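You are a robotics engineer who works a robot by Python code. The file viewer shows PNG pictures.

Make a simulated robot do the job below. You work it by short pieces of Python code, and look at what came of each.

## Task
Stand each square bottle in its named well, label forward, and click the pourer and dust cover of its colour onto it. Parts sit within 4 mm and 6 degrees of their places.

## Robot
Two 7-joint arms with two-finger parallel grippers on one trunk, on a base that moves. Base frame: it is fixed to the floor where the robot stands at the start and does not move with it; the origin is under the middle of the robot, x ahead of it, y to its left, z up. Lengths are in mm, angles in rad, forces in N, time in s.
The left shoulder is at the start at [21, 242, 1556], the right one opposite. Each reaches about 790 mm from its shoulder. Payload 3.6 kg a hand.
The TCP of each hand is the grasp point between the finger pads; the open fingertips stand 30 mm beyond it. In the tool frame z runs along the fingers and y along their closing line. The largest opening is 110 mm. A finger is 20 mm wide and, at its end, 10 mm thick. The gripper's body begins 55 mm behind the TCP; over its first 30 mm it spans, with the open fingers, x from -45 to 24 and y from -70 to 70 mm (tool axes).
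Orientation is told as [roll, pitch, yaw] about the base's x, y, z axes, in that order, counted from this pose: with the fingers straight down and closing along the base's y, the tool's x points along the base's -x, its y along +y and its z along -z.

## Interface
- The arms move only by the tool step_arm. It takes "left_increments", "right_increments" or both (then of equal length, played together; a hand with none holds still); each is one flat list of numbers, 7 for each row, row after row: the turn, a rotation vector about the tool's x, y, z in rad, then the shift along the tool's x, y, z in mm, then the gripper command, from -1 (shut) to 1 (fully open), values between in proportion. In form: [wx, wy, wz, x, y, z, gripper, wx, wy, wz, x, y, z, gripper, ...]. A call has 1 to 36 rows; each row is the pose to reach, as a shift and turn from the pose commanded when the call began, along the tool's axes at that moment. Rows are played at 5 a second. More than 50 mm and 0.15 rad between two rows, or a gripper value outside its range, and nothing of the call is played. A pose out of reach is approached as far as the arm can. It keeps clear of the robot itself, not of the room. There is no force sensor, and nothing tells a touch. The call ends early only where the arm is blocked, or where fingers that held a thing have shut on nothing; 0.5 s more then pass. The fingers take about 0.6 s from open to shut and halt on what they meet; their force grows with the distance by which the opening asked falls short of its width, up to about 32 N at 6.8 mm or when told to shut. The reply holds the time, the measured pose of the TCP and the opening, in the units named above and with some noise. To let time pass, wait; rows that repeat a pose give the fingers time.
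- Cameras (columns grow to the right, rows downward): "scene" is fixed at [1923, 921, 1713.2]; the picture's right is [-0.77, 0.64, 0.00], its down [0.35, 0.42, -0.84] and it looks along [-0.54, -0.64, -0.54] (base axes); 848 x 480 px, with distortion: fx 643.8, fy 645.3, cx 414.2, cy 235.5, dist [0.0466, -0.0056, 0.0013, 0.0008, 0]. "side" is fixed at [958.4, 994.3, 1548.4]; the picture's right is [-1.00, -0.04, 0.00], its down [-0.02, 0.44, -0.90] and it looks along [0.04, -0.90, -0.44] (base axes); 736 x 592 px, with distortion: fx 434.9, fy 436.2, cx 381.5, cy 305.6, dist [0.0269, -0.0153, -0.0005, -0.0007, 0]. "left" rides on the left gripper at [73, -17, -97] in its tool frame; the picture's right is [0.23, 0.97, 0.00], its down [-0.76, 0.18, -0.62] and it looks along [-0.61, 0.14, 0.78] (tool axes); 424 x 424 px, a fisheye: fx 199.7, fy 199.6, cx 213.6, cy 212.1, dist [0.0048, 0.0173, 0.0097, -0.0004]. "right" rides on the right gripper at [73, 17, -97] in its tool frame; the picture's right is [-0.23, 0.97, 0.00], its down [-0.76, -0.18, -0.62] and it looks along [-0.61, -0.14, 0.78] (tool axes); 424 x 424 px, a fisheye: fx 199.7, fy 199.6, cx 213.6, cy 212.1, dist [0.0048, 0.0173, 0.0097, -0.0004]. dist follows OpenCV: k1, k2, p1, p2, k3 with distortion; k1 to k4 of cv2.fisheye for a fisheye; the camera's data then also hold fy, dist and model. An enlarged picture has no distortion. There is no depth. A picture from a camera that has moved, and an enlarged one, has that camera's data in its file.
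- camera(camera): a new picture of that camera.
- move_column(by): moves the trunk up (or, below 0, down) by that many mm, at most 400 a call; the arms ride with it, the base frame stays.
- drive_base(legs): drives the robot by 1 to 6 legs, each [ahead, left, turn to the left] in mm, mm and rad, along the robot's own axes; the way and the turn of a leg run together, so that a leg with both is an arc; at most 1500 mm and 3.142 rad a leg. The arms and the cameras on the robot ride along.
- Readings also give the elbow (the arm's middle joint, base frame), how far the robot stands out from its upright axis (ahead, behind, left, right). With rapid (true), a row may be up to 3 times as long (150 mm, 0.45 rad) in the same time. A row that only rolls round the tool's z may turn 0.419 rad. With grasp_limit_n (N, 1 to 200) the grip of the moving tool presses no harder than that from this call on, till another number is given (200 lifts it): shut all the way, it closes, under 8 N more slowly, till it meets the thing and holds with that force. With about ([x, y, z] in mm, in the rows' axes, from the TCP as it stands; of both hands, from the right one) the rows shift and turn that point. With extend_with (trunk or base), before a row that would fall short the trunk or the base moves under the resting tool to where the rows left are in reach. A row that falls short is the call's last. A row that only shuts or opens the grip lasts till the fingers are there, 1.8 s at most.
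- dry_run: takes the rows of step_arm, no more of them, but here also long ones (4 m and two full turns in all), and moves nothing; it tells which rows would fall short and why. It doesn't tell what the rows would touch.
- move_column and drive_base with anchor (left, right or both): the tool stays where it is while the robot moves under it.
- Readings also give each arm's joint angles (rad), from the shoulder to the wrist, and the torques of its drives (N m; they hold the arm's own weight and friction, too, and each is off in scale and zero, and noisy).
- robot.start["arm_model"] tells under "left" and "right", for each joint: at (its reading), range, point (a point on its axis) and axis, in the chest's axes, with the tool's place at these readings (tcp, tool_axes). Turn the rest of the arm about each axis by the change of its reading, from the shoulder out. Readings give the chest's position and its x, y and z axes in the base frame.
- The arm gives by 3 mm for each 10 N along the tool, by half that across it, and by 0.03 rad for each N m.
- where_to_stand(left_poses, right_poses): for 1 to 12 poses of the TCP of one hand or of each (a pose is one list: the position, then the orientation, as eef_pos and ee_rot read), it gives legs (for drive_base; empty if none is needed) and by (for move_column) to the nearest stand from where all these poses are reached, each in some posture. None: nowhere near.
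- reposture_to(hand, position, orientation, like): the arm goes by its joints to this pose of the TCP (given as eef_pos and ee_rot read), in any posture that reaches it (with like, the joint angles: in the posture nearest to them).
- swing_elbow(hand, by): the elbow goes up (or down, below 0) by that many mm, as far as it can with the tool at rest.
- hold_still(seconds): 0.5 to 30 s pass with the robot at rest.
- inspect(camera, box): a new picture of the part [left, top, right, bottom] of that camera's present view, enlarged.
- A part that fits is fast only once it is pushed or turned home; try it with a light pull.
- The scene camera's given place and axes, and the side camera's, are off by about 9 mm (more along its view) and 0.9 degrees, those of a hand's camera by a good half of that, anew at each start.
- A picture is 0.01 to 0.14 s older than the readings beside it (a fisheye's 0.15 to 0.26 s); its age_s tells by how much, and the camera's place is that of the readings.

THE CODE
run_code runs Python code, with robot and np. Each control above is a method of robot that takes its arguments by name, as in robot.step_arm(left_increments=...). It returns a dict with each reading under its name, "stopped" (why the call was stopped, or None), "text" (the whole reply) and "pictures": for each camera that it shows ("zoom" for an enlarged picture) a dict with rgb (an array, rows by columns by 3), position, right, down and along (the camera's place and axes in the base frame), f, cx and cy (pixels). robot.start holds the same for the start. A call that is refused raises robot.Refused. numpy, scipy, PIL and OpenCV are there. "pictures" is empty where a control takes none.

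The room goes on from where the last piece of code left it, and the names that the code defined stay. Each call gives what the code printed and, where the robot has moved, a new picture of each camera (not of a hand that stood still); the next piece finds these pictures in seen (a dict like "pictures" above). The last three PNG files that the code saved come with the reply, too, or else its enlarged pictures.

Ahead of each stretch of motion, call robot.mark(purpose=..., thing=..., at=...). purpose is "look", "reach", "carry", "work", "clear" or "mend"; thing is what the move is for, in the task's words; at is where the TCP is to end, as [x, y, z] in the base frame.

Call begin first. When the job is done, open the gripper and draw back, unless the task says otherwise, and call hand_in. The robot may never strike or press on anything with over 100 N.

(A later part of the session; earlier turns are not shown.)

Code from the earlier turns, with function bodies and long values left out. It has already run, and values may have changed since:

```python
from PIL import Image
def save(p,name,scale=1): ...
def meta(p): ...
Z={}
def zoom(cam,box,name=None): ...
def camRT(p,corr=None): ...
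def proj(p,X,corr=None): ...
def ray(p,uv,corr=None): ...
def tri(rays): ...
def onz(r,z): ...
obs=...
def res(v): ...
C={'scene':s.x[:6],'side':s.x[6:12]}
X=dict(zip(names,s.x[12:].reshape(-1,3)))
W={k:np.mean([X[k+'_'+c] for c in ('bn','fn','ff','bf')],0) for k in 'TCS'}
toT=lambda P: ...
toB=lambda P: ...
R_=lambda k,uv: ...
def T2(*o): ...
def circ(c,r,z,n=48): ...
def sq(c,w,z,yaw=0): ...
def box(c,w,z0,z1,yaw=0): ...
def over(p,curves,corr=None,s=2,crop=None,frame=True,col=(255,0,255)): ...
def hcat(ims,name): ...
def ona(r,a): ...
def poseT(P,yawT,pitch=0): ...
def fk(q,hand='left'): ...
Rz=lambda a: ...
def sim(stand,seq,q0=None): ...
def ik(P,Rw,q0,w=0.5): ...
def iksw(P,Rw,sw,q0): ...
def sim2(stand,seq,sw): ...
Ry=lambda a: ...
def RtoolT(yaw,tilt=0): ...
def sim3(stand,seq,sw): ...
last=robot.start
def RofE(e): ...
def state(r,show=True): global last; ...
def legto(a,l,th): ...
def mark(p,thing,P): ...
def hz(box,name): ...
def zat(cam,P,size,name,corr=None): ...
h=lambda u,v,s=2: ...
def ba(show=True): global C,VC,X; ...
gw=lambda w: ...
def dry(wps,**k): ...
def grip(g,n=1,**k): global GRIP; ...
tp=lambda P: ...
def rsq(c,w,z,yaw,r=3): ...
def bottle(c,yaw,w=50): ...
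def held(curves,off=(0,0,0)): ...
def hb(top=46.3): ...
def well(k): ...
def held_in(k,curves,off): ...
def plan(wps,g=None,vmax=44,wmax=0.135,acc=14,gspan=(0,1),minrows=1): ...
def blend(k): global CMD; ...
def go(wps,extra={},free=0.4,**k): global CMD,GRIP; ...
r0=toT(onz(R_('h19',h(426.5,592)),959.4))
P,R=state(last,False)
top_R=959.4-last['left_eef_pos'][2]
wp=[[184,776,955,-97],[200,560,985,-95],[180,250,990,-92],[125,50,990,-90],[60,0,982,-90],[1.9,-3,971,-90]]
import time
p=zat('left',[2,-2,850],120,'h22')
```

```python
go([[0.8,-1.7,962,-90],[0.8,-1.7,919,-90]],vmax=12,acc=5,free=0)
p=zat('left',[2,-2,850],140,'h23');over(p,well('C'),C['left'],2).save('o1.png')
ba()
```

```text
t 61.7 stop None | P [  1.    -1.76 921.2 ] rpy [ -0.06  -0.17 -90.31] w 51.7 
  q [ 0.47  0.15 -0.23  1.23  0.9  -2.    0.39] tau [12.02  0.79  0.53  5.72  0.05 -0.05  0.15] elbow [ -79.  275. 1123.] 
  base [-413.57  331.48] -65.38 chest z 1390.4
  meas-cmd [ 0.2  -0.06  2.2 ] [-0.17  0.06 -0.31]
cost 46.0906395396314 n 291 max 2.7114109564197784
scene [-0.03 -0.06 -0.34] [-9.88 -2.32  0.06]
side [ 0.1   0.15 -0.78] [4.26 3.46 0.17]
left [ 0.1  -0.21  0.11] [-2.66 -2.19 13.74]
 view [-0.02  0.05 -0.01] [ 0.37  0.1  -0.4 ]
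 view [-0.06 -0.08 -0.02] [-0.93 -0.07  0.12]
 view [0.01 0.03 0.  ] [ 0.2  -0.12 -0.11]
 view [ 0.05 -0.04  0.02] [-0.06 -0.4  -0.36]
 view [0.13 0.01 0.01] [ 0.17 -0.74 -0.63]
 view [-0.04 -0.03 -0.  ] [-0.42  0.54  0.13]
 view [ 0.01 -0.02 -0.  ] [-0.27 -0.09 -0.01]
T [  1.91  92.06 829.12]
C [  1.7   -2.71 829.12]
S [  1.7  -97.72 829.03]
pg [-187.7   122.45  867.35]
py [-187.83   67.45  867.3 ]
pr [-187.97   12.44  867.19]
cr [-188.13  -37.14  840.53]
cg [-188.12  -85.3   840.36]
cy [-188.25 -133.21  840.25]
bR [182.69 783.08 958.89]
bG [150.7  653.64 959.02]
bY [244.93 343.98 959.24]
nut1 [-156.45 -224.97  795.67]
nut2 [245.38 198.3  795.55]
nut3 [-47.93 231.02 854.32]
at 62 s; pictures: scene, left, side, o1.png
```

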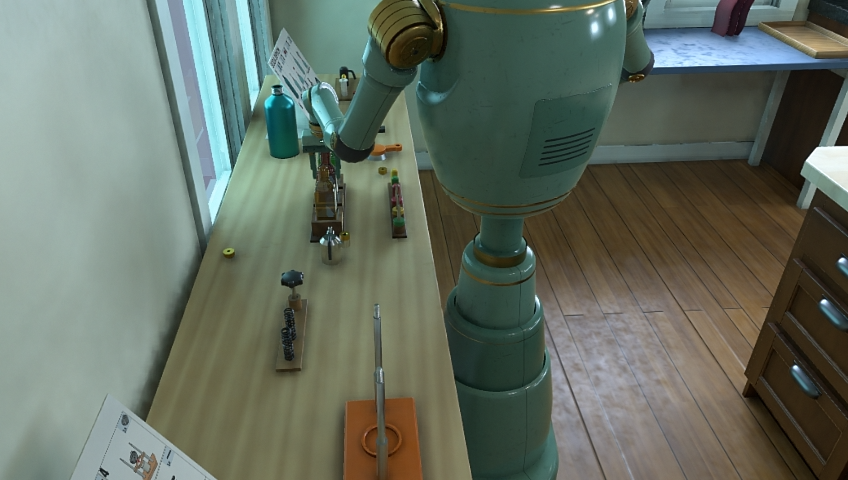

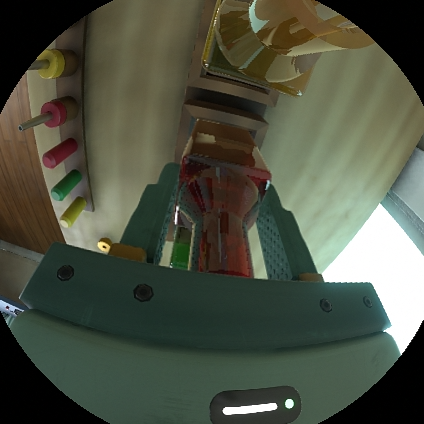

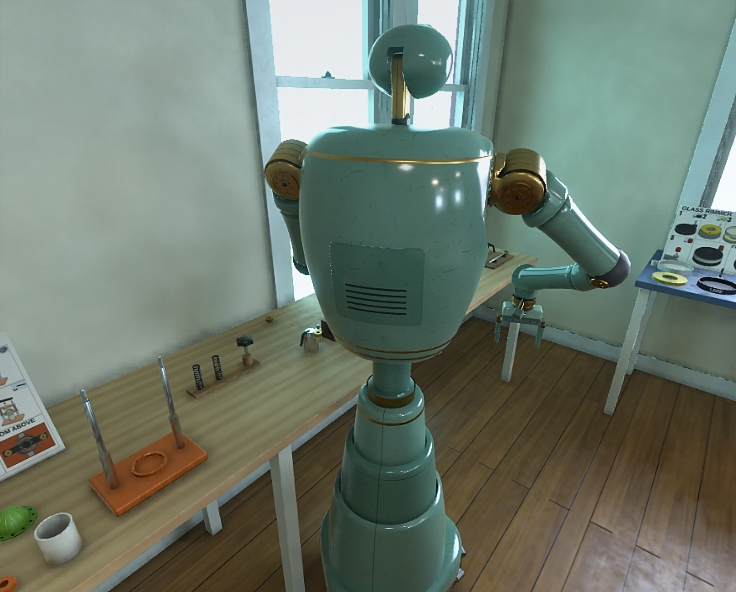

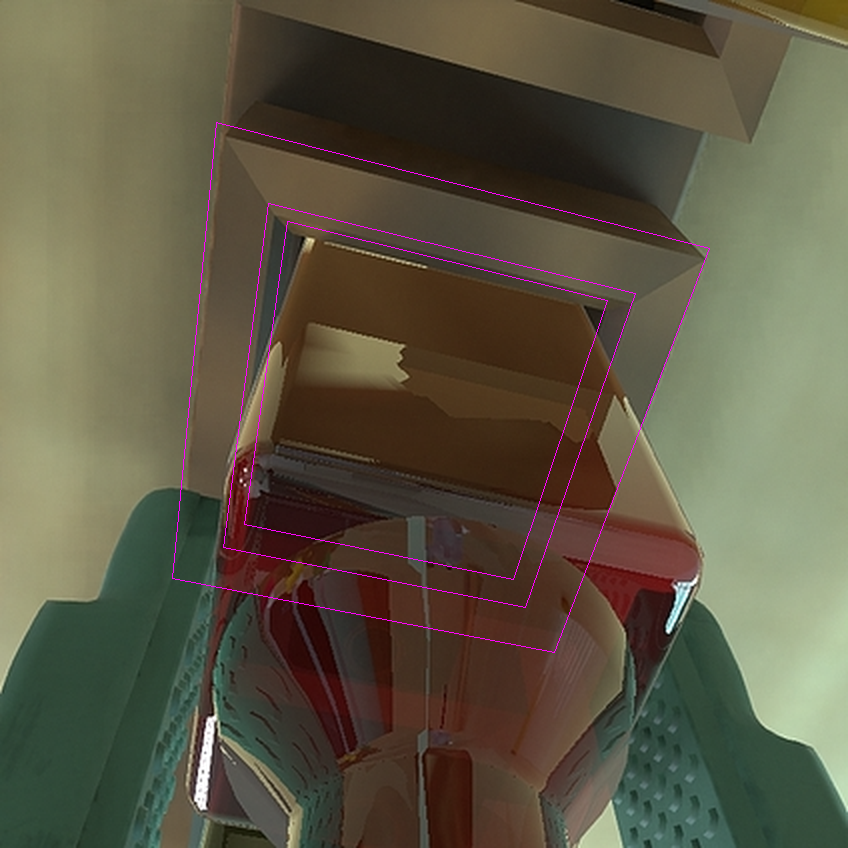

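```python
mark('clear','cranberry bottle',[1,-2,1030])
grip(gw(76))
r=robot.move_column(by=110);state(r)
sq_=[('pg',[-188,122,843,-90]),('cy',[-188,-133,832,-90]),('T',[2,92,995,-90]),('Ttop',[2,92,1090,-90]),('Stop',[2,-98,1090,-90]),('mid',[-120,0,1050,-90]),('S',[2,-98,990,-90])]
sim3((-640,-50,-65.4,1500),sq_,35)
```

```text
t 62.4 stop None | P [  0.24  -0.7  918.7 ] rpy [ -0.06  -0.06 -90.31] w 75.6 
  q [ 0.46  0.15 -0.24  1.23  0.89 -1.99  0.39] tau [13.65  1.7   0.89  6.05  0.07  0.04  0.15] elbow [ -84.  277. 1121.] 
  base [-413.63  331.56] -65.38 chest z 1390.3
t 64.3 stop None | P [   0.57   -2.55 1027.4 ] rpy [ -0.06  -0.06 -90.31] w 75.6 
  q [ 0.46  0.07 -0.11  1.18  0.76 -1.98  0.29] tau [13.58  0.15  0.32  6.54  0.12 -0.03  0.21] elbow [-103.  272. 1234.] 
  base [-413.63  331.56] -65.38 chest z 1501.2
   pg [-0.32 -0.    0.99  1.22  0.65 -1.24 -1.2 ] err 0.0 margin 0.40 [-425.  119. 1199.] d 526
   cy [-0.03  0.29 -0.03  1.01  0.67 -1.17 -0.26] err 0.0 margin 0.70 [-322.   51. 1201.] d 553
    T [-0.22  0.48  0.88  1.23  1.03 -1.79 -0.8 ] err 0.0 margin 0.88 [-279.  138. 1237.] d 524
 Ttop [-0.3   0.52  0.97  1.54  1.33 -2.21 -0.49] err 0.0 margin 0.65 [-277.  160. 1248.] d 472
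 Stop [ 0.03  0.62  0.43  1.46  1.31 -2.18 -0.09] err 0.0 margin 0.69 [-224.   80. 1254.] d 487
  mid [-0.4   0.26  0.68  1.92  1.2  -2.16 -0.19] err 0.0 margin 0.59 [-361.  159. 1218.] d 392
    S [ 0.09  0.55  0.34  1.12  1.01 -1.73 -0.41] err 0.0 margin 0.95 [-234.   57. 1244.] d 539
at 64 s; pictures: scene, right, left, side
```

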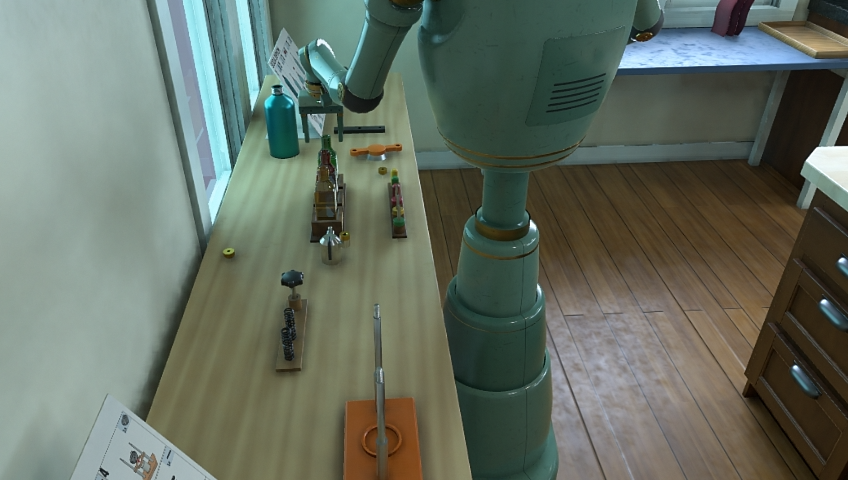

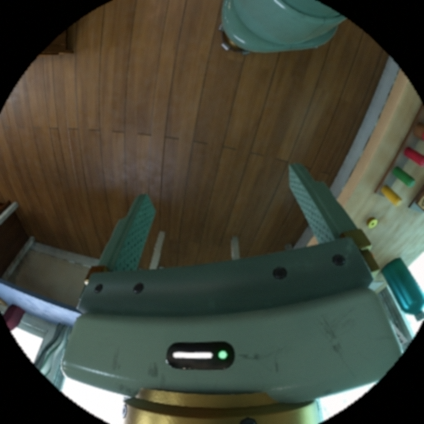

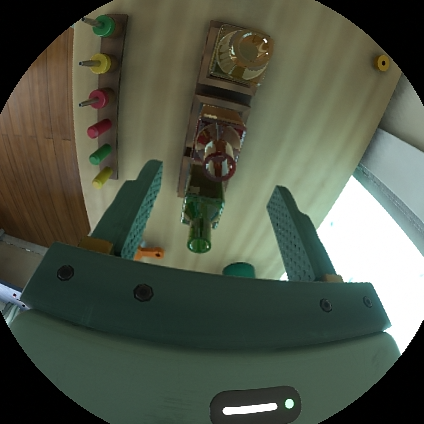

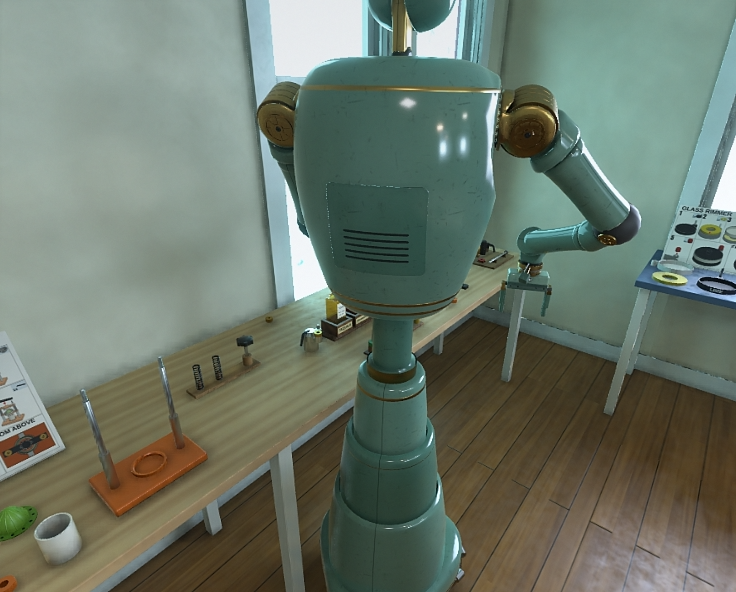

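```python
mark('reach','red pourer',[-188,12.4,843])
r=robot.drive_base(legs=[legto(-635,-50,-65.4)],anchor='left');state(r)
p=zat('side',[-60,0,880],150,'s6');save(p,'s6.png',1.5)
def pourer(c):
    z=c[2];return [circ(c,3.1,z),circ(c,5.3,z-45),circ(c,15,z-46),circ(c,15,z-57),circ(c,16,z-58),circ(c,16,z-81)]
def cover(c):
    z=c[2];return [circ(c,7,z),circ(c,10.75,z-4),circ(c,10.75,z-54)]
over(Z['h'],sum([pourer(toT(X[k])) for k in ('pg','pr')],[])+cover(toT(X['cg'])),C['side'],3,(120,140,540,520)).save('o1.png')
p=zat('left',[2,-3,968],80,'h24');save(p,'h24.png',2)
```

```text
t 73.4 stop None | P [   1.53    3.88 1029.  ] rpy [ -0.06  -0.17 -90.02] w 75.6 
  q [-0.23  0.59  0.59  1.4   1.22 -1.87 -0.42] tau [ 3.6  12.34  3.81  5.21 -0.01  0.04  0.16] elbow [-253.  146. 1253.] 
  base [-635.15  -49.76] -65.04 chest z 1501.5
at 73 s; pictures: scene, right, left, side, s6.png, o1.png, h24.png
```

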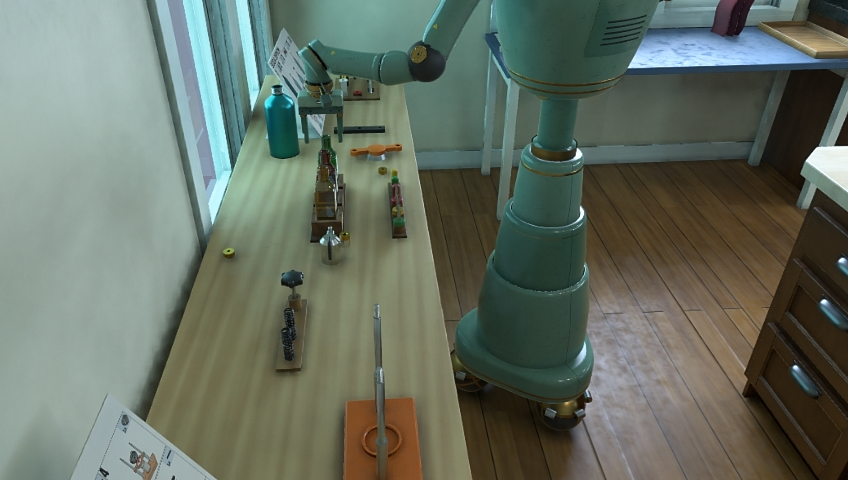

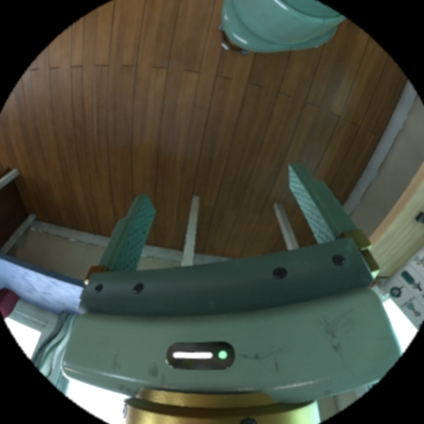

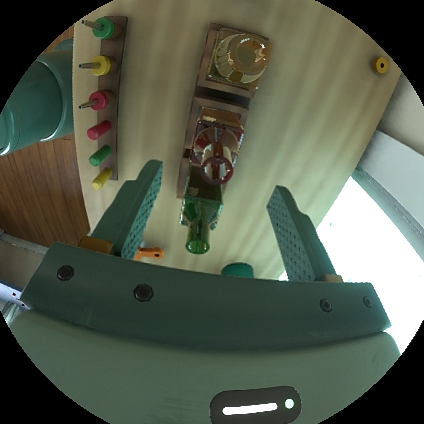

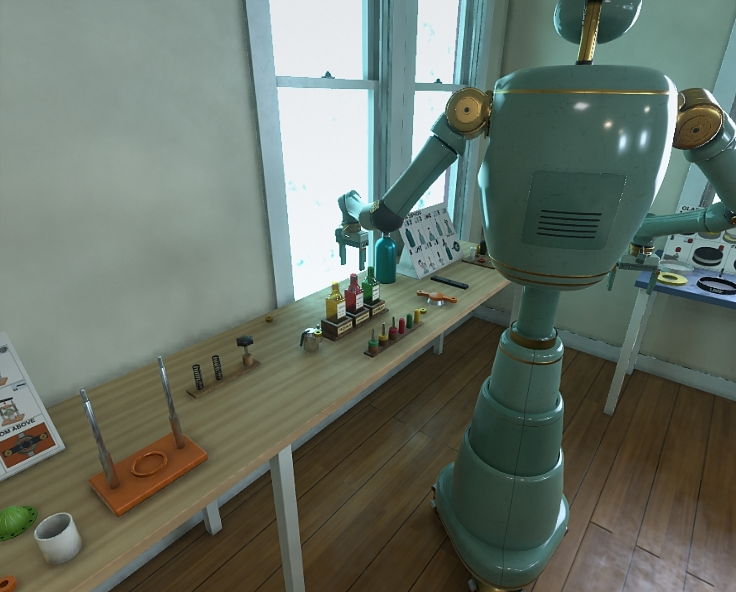

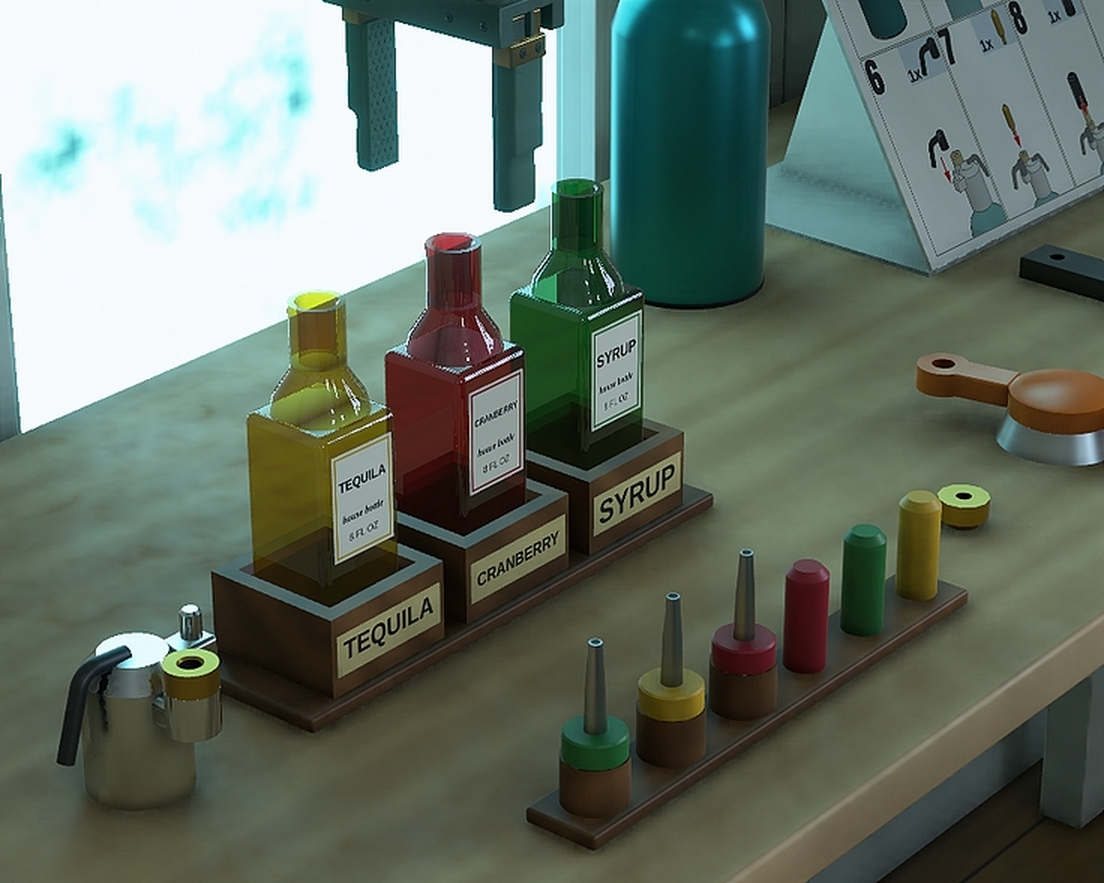

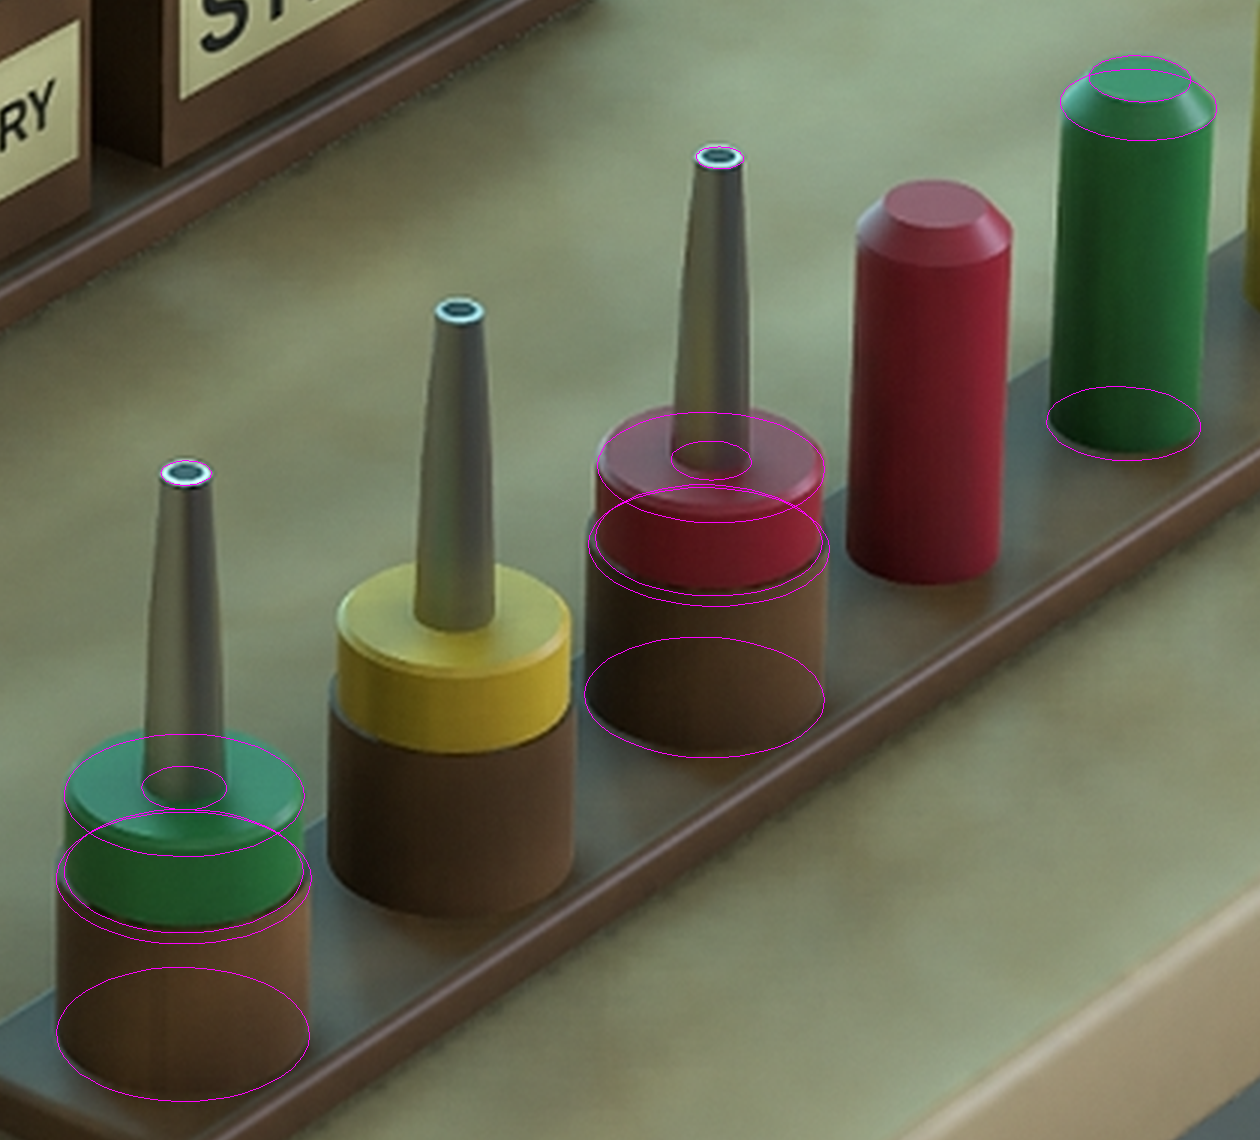

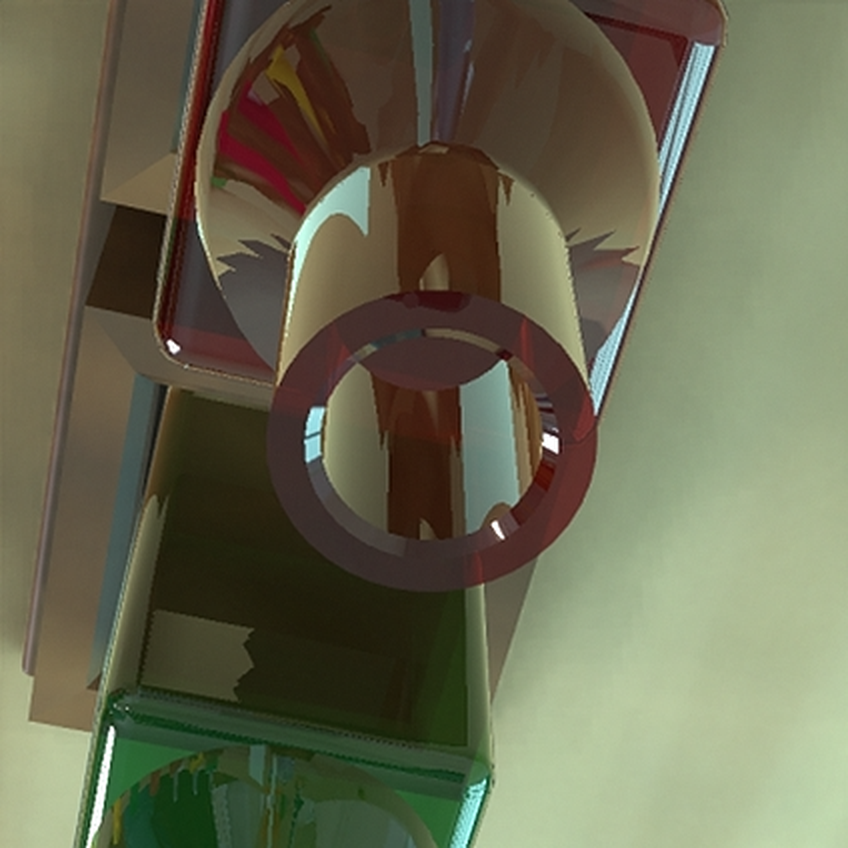

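```python
p=zat('side',[2,-3,968],70,'m1');p2=zat('scene',[2,-3,968],100,'m2')
hcat([Image.fromarray(p['rgb']),Image.fromarray(p2['rgb']).crop((274,0,574,482))],'o3.png')
CMD=state(last,False)
go([[-70,7,1012,-90],[-172,12,935,-90],[-188,12.4,895,-90],[-188,12.4,862,-90]],g=gw(52),vmax=40,acc=12,free=0)
def tips():
    P,R=state(last,False);w=last['left_gripper_width']/2
    return [np.array([[10,s*w,0],[10,s*w,30],[-10,s*w,30],[-10,s*w,0]])@R.T+P for s in(-1,1)]
def views(P,curves,name,hs=130,size=50):
    a=zat('left',P,hs,name+'h');b=zat('side',P,size*.8,name+'d');c=zat('scene',P,size*1.55,name+'c')
    over(a,curves,C['left'],2.5).save('o1.png')
    hcat([over(b,curves,C['side'],1.1),over(c,curves,C['scene'],1.35,(174,0,674,482))],'o2.png')
views([-188,12.4,835],pourer(toT(X['pr']))[:3]+tips(),'v1')
```

```text
t 75.9 stop None | P [-189.07   11.47  862.1 ] rpy [ -0.06  -0.17 -90.02] w 51.7 
  q [-0.43  0.21  0.36  1.39  0.74 -1.26 -0.53] tau [-0.57  5.65  1.62  4.98 -0.08  0.05  0.21] elbow [-382.  158. 1216.] 
  base [-635.07  -49.7 ] -65.04 chest z 1501.3
  meas-cmd [-1.07 -0.93  0.1 ] [-0.17  0.06 -0.02]
at 76 s; pictures: scene, left, side, o3.png, o1.png, o2.png
```

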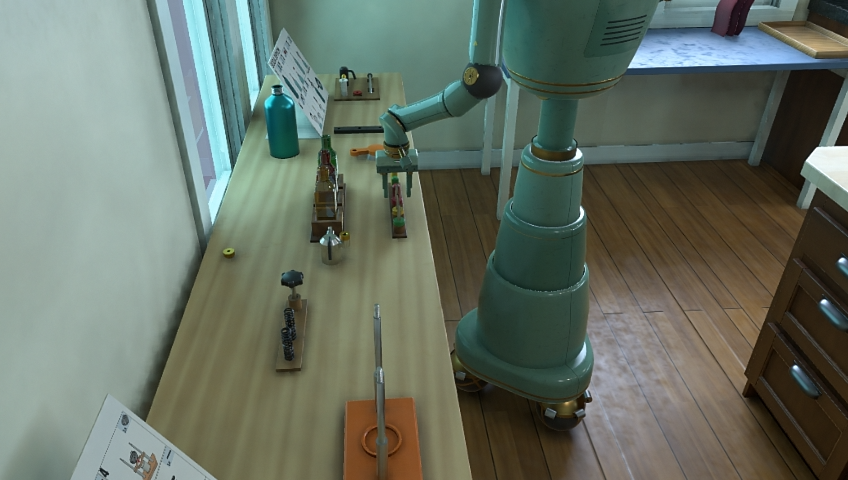

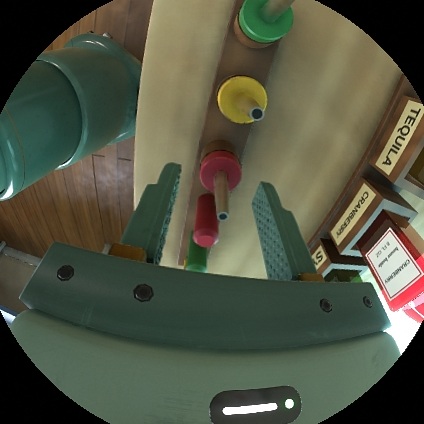

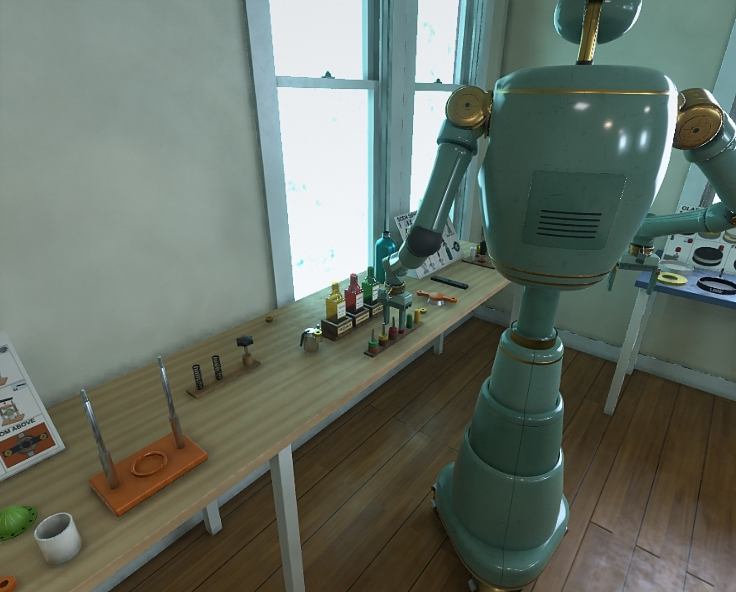

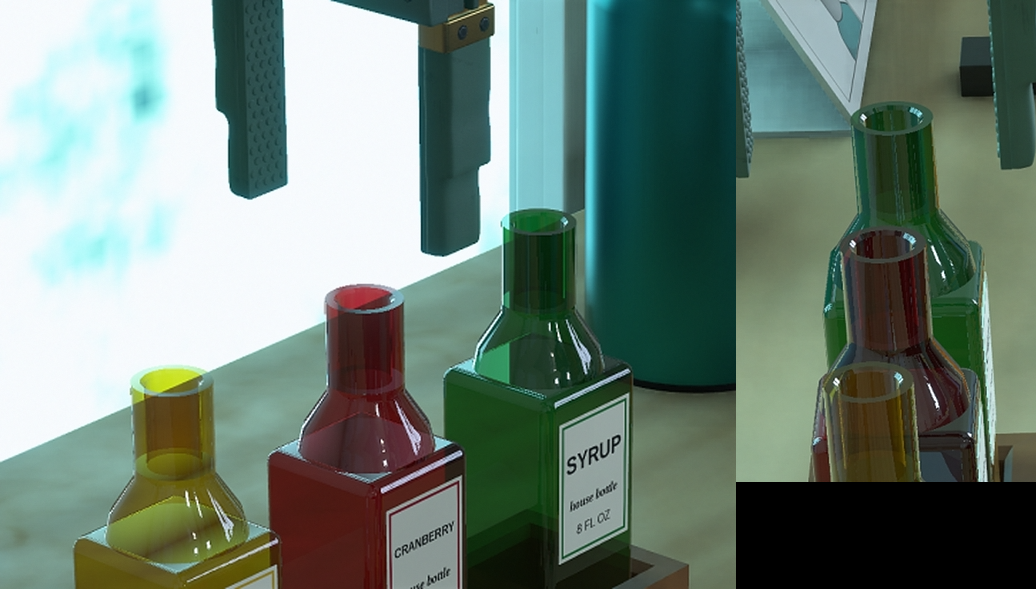

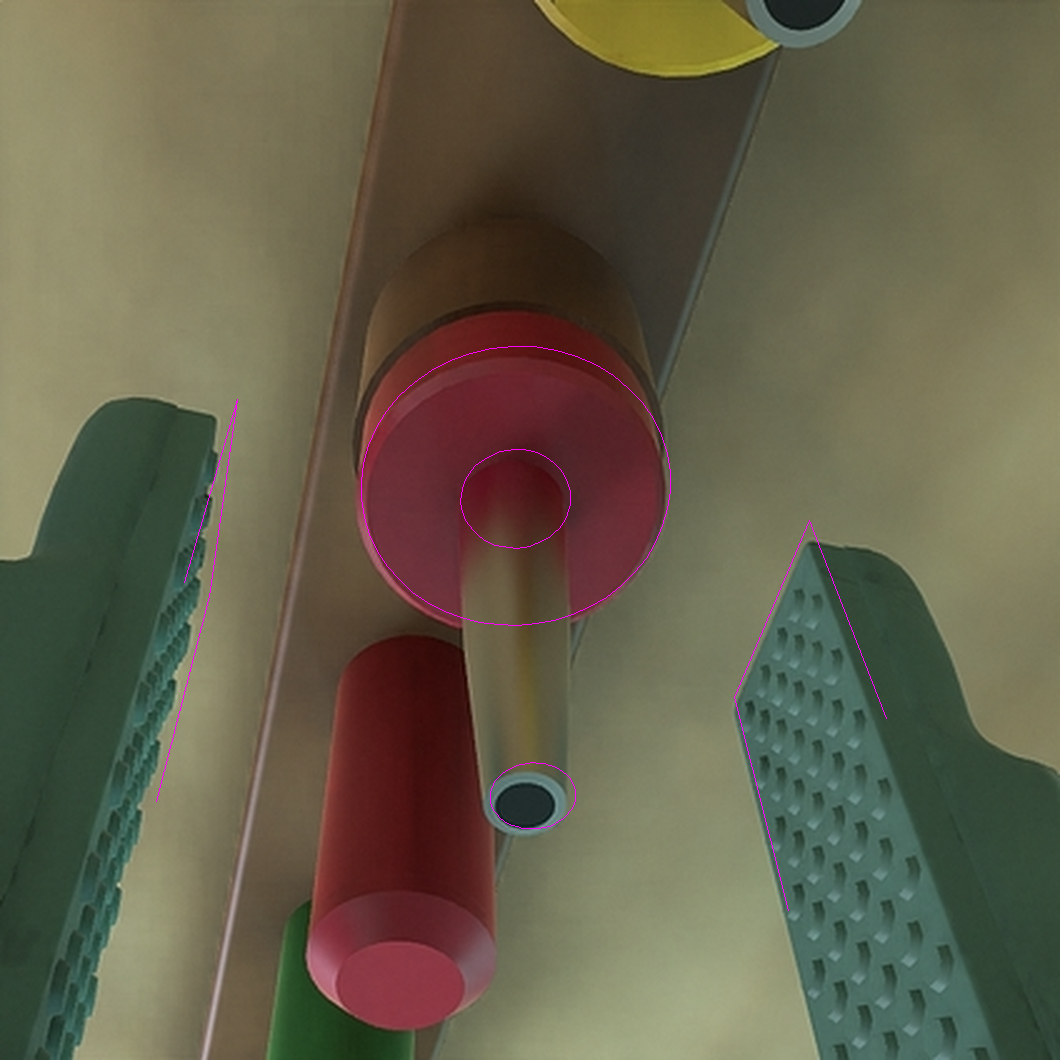

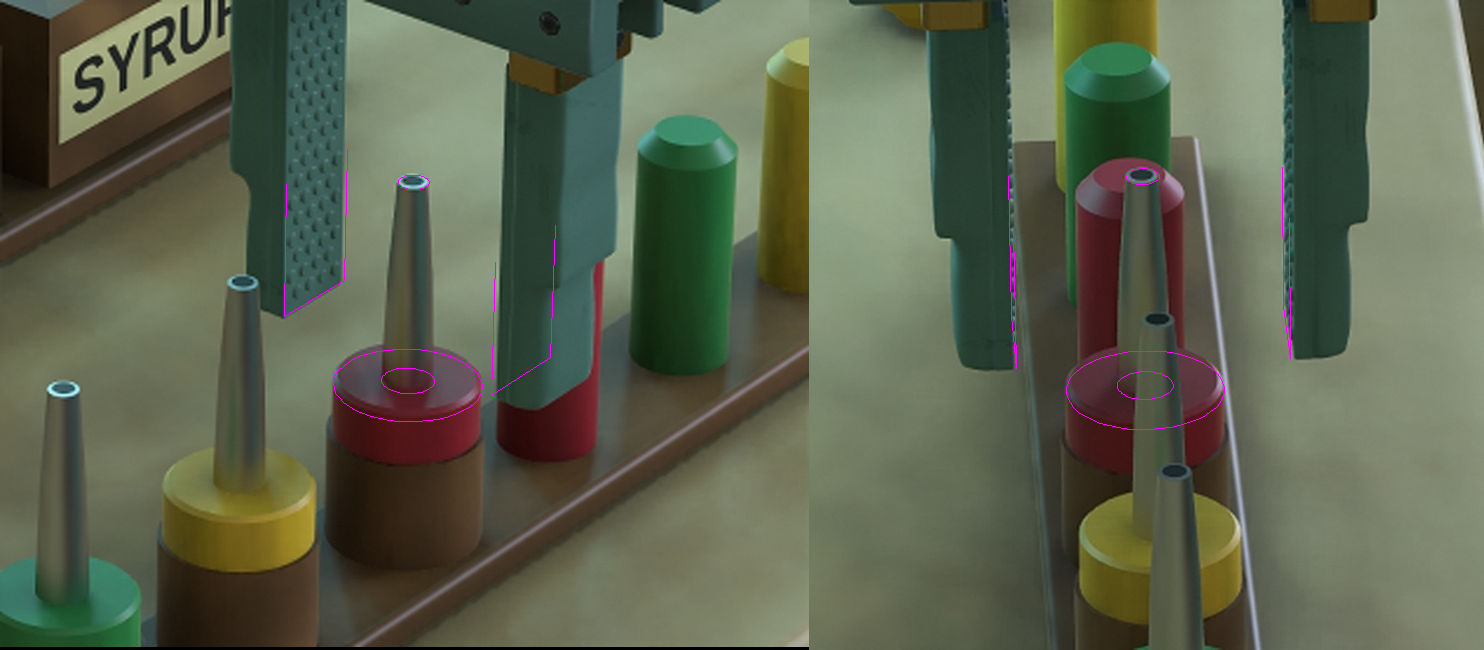

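```python
M={}
for k,u1,u2 in [('T',(172,381.5),(868.5,381)),('C',(364.5,298.5),(883,245.5)),('S',(537.5,222),(892,119.5))]:
    M[k],e=T2(('m1',u1),('m2',(u2[0]-736+274,u2[1])));print(k,M[k],e,M[k]-toT(W[k]))
print(toT(onz(R_('h24',h(432.5,441)),M['C'][2])))
go([[-187.4,12.6,843,-90]],vmax=12,acc=6,free=0)
grip(-1)
views([-188,12.4,835],pourer(toT(X['pr']))[:3]+tips(),'v2')
```

```text
T [  2.36  92.91 967.23] [0.26, 0.26] [  0.45   0.85 138.11]
C [  1.73  -1.48 967.07] [0.19, 0.19] [  0.03   1.24 137.95]
S [  2.38 -95.62 967.37] [0.12, 0.12] [  0.68   2.1  138.34]
[  2.79  -2.18 967.07]
t 77.0 stop None | P [-186.62   11.99  842.6 ] rpy [ -0.06  -0.17 -90.02] w 51.7 
  q [-0.39  0.23  0.34  1.28  0.72 -1.18 -0.58] tau [-0.09  5.95  1.61  4.6  -0.03  0.04  0.13] elbow [-375.  148. 1210.] 
  base [-635.07  -49.7 ] -65.04 chest z 1501.3
  meas-cmd [ 0.78 -0.61 -0.4 ] [-0.17  0.06 -0.02]
t 77.6 stop None | P [-187.99   10.64  843.3 ] rpy [ -0.06  -0.17 -90.02] w 28.4 
  q [-0.39  0.23  0.34  1.28  0.72 -1.17 -0.58] tau [0.05 6.15 1.92 4.28 0.05 0.04 0.12] elbow [-375.  148. 1210.] 
  base [-635.07  -49.7 ] -65.04 chest z 1501.3
at 78 s; pictures: scene, left, side, o1.png, o2.png
```

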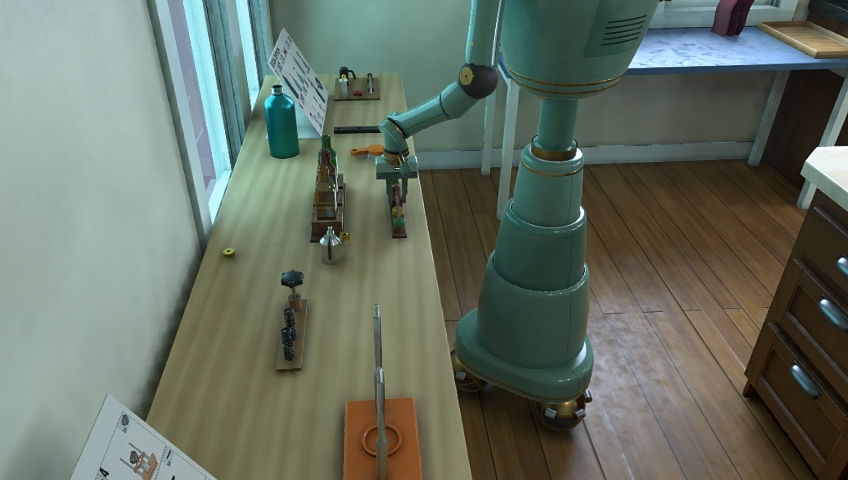

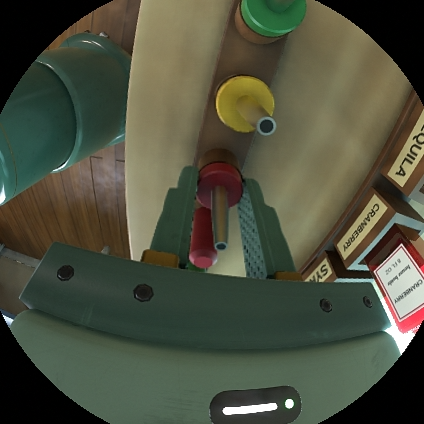

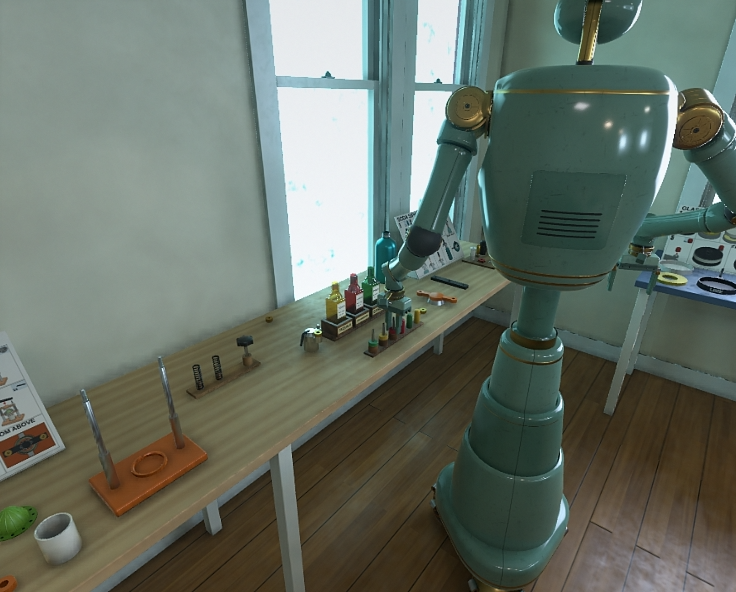

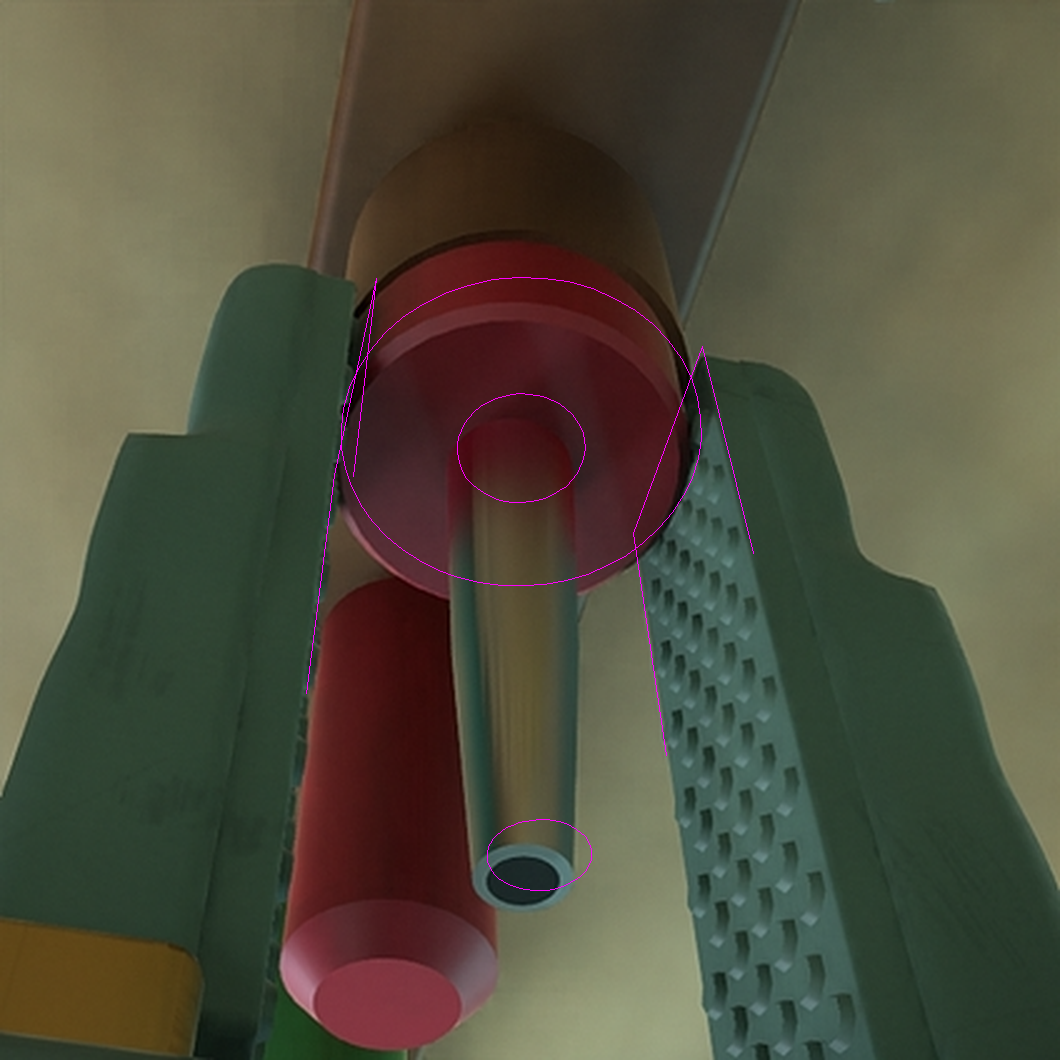

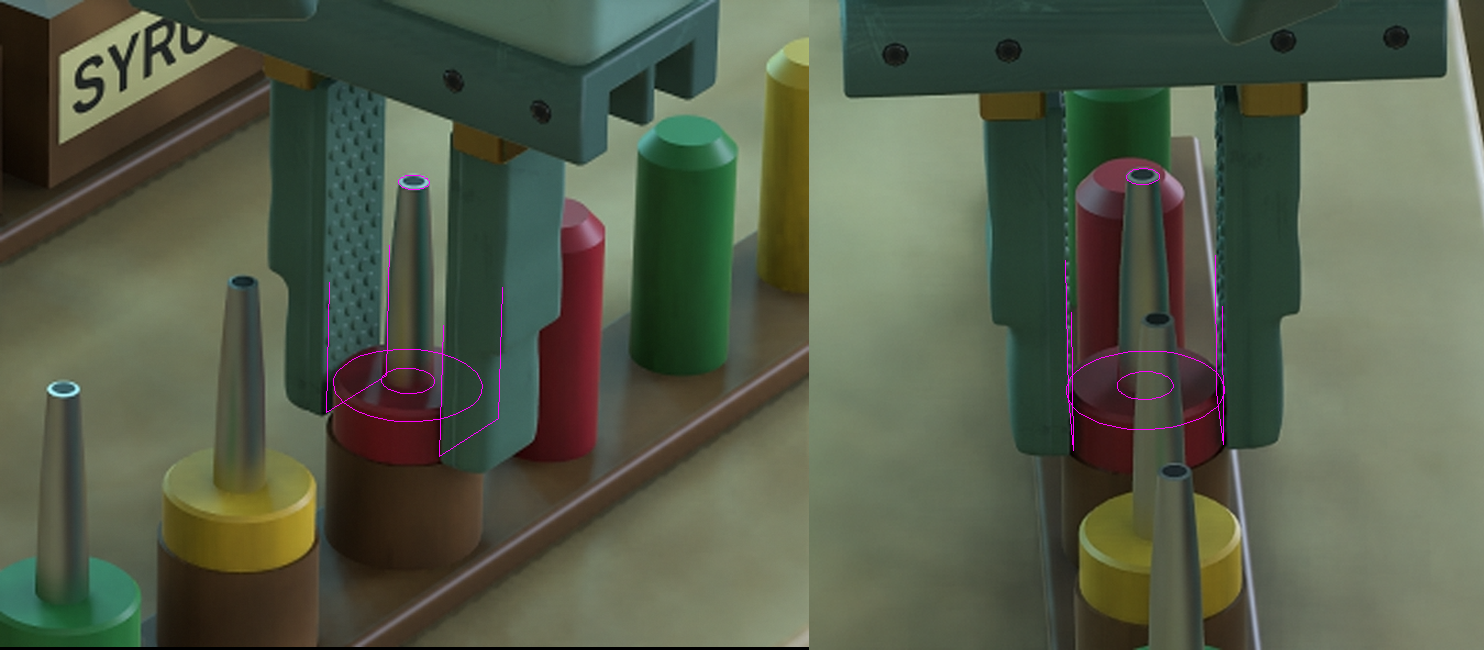

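```python
mark('carry','red pourer',[2,-1.4,999])
go([[-187.4,12.6,885,-90],[-165,11,975,-90],[-80,4,1036,-90],[2.0,-1.4,1029,-90]],vmax=36,acc=9,free=0)
def neck(c): return [circ(c,13.5,c[2]),circ(c,9,c[2])]
def axis(c,z0,z1): return [np.array([[c[0],c[1],z0],[c[0],c[1],z1]])]
views(M['C']+[0,0,40],neck(M['C'])+axis(M['C'],967,1060),'v3',hs=150,size=60)
```

```text
t 80.6 stop None | P [   1.47   -1.92 1031.2 ] rpy [ -0.06  -0.17 -90.02] w 28.4 
  q [-0.22  0.59  0.58  1.4   1.22 -1.88 -0.41] tau [ 2.87 11.93  3.71  5.2  -0.02  0.14  0.14] elbow [-247.  137. 1252.] 
  base [-635.07  -49.7 ] -65.04 chest z 1501.1
  meas-cmd [-0.53 -0.52  2.2 ] [-0.17  0.06 -0.02]
at 81 s; pictures: scene, left, side, o1.png, o2.png
```

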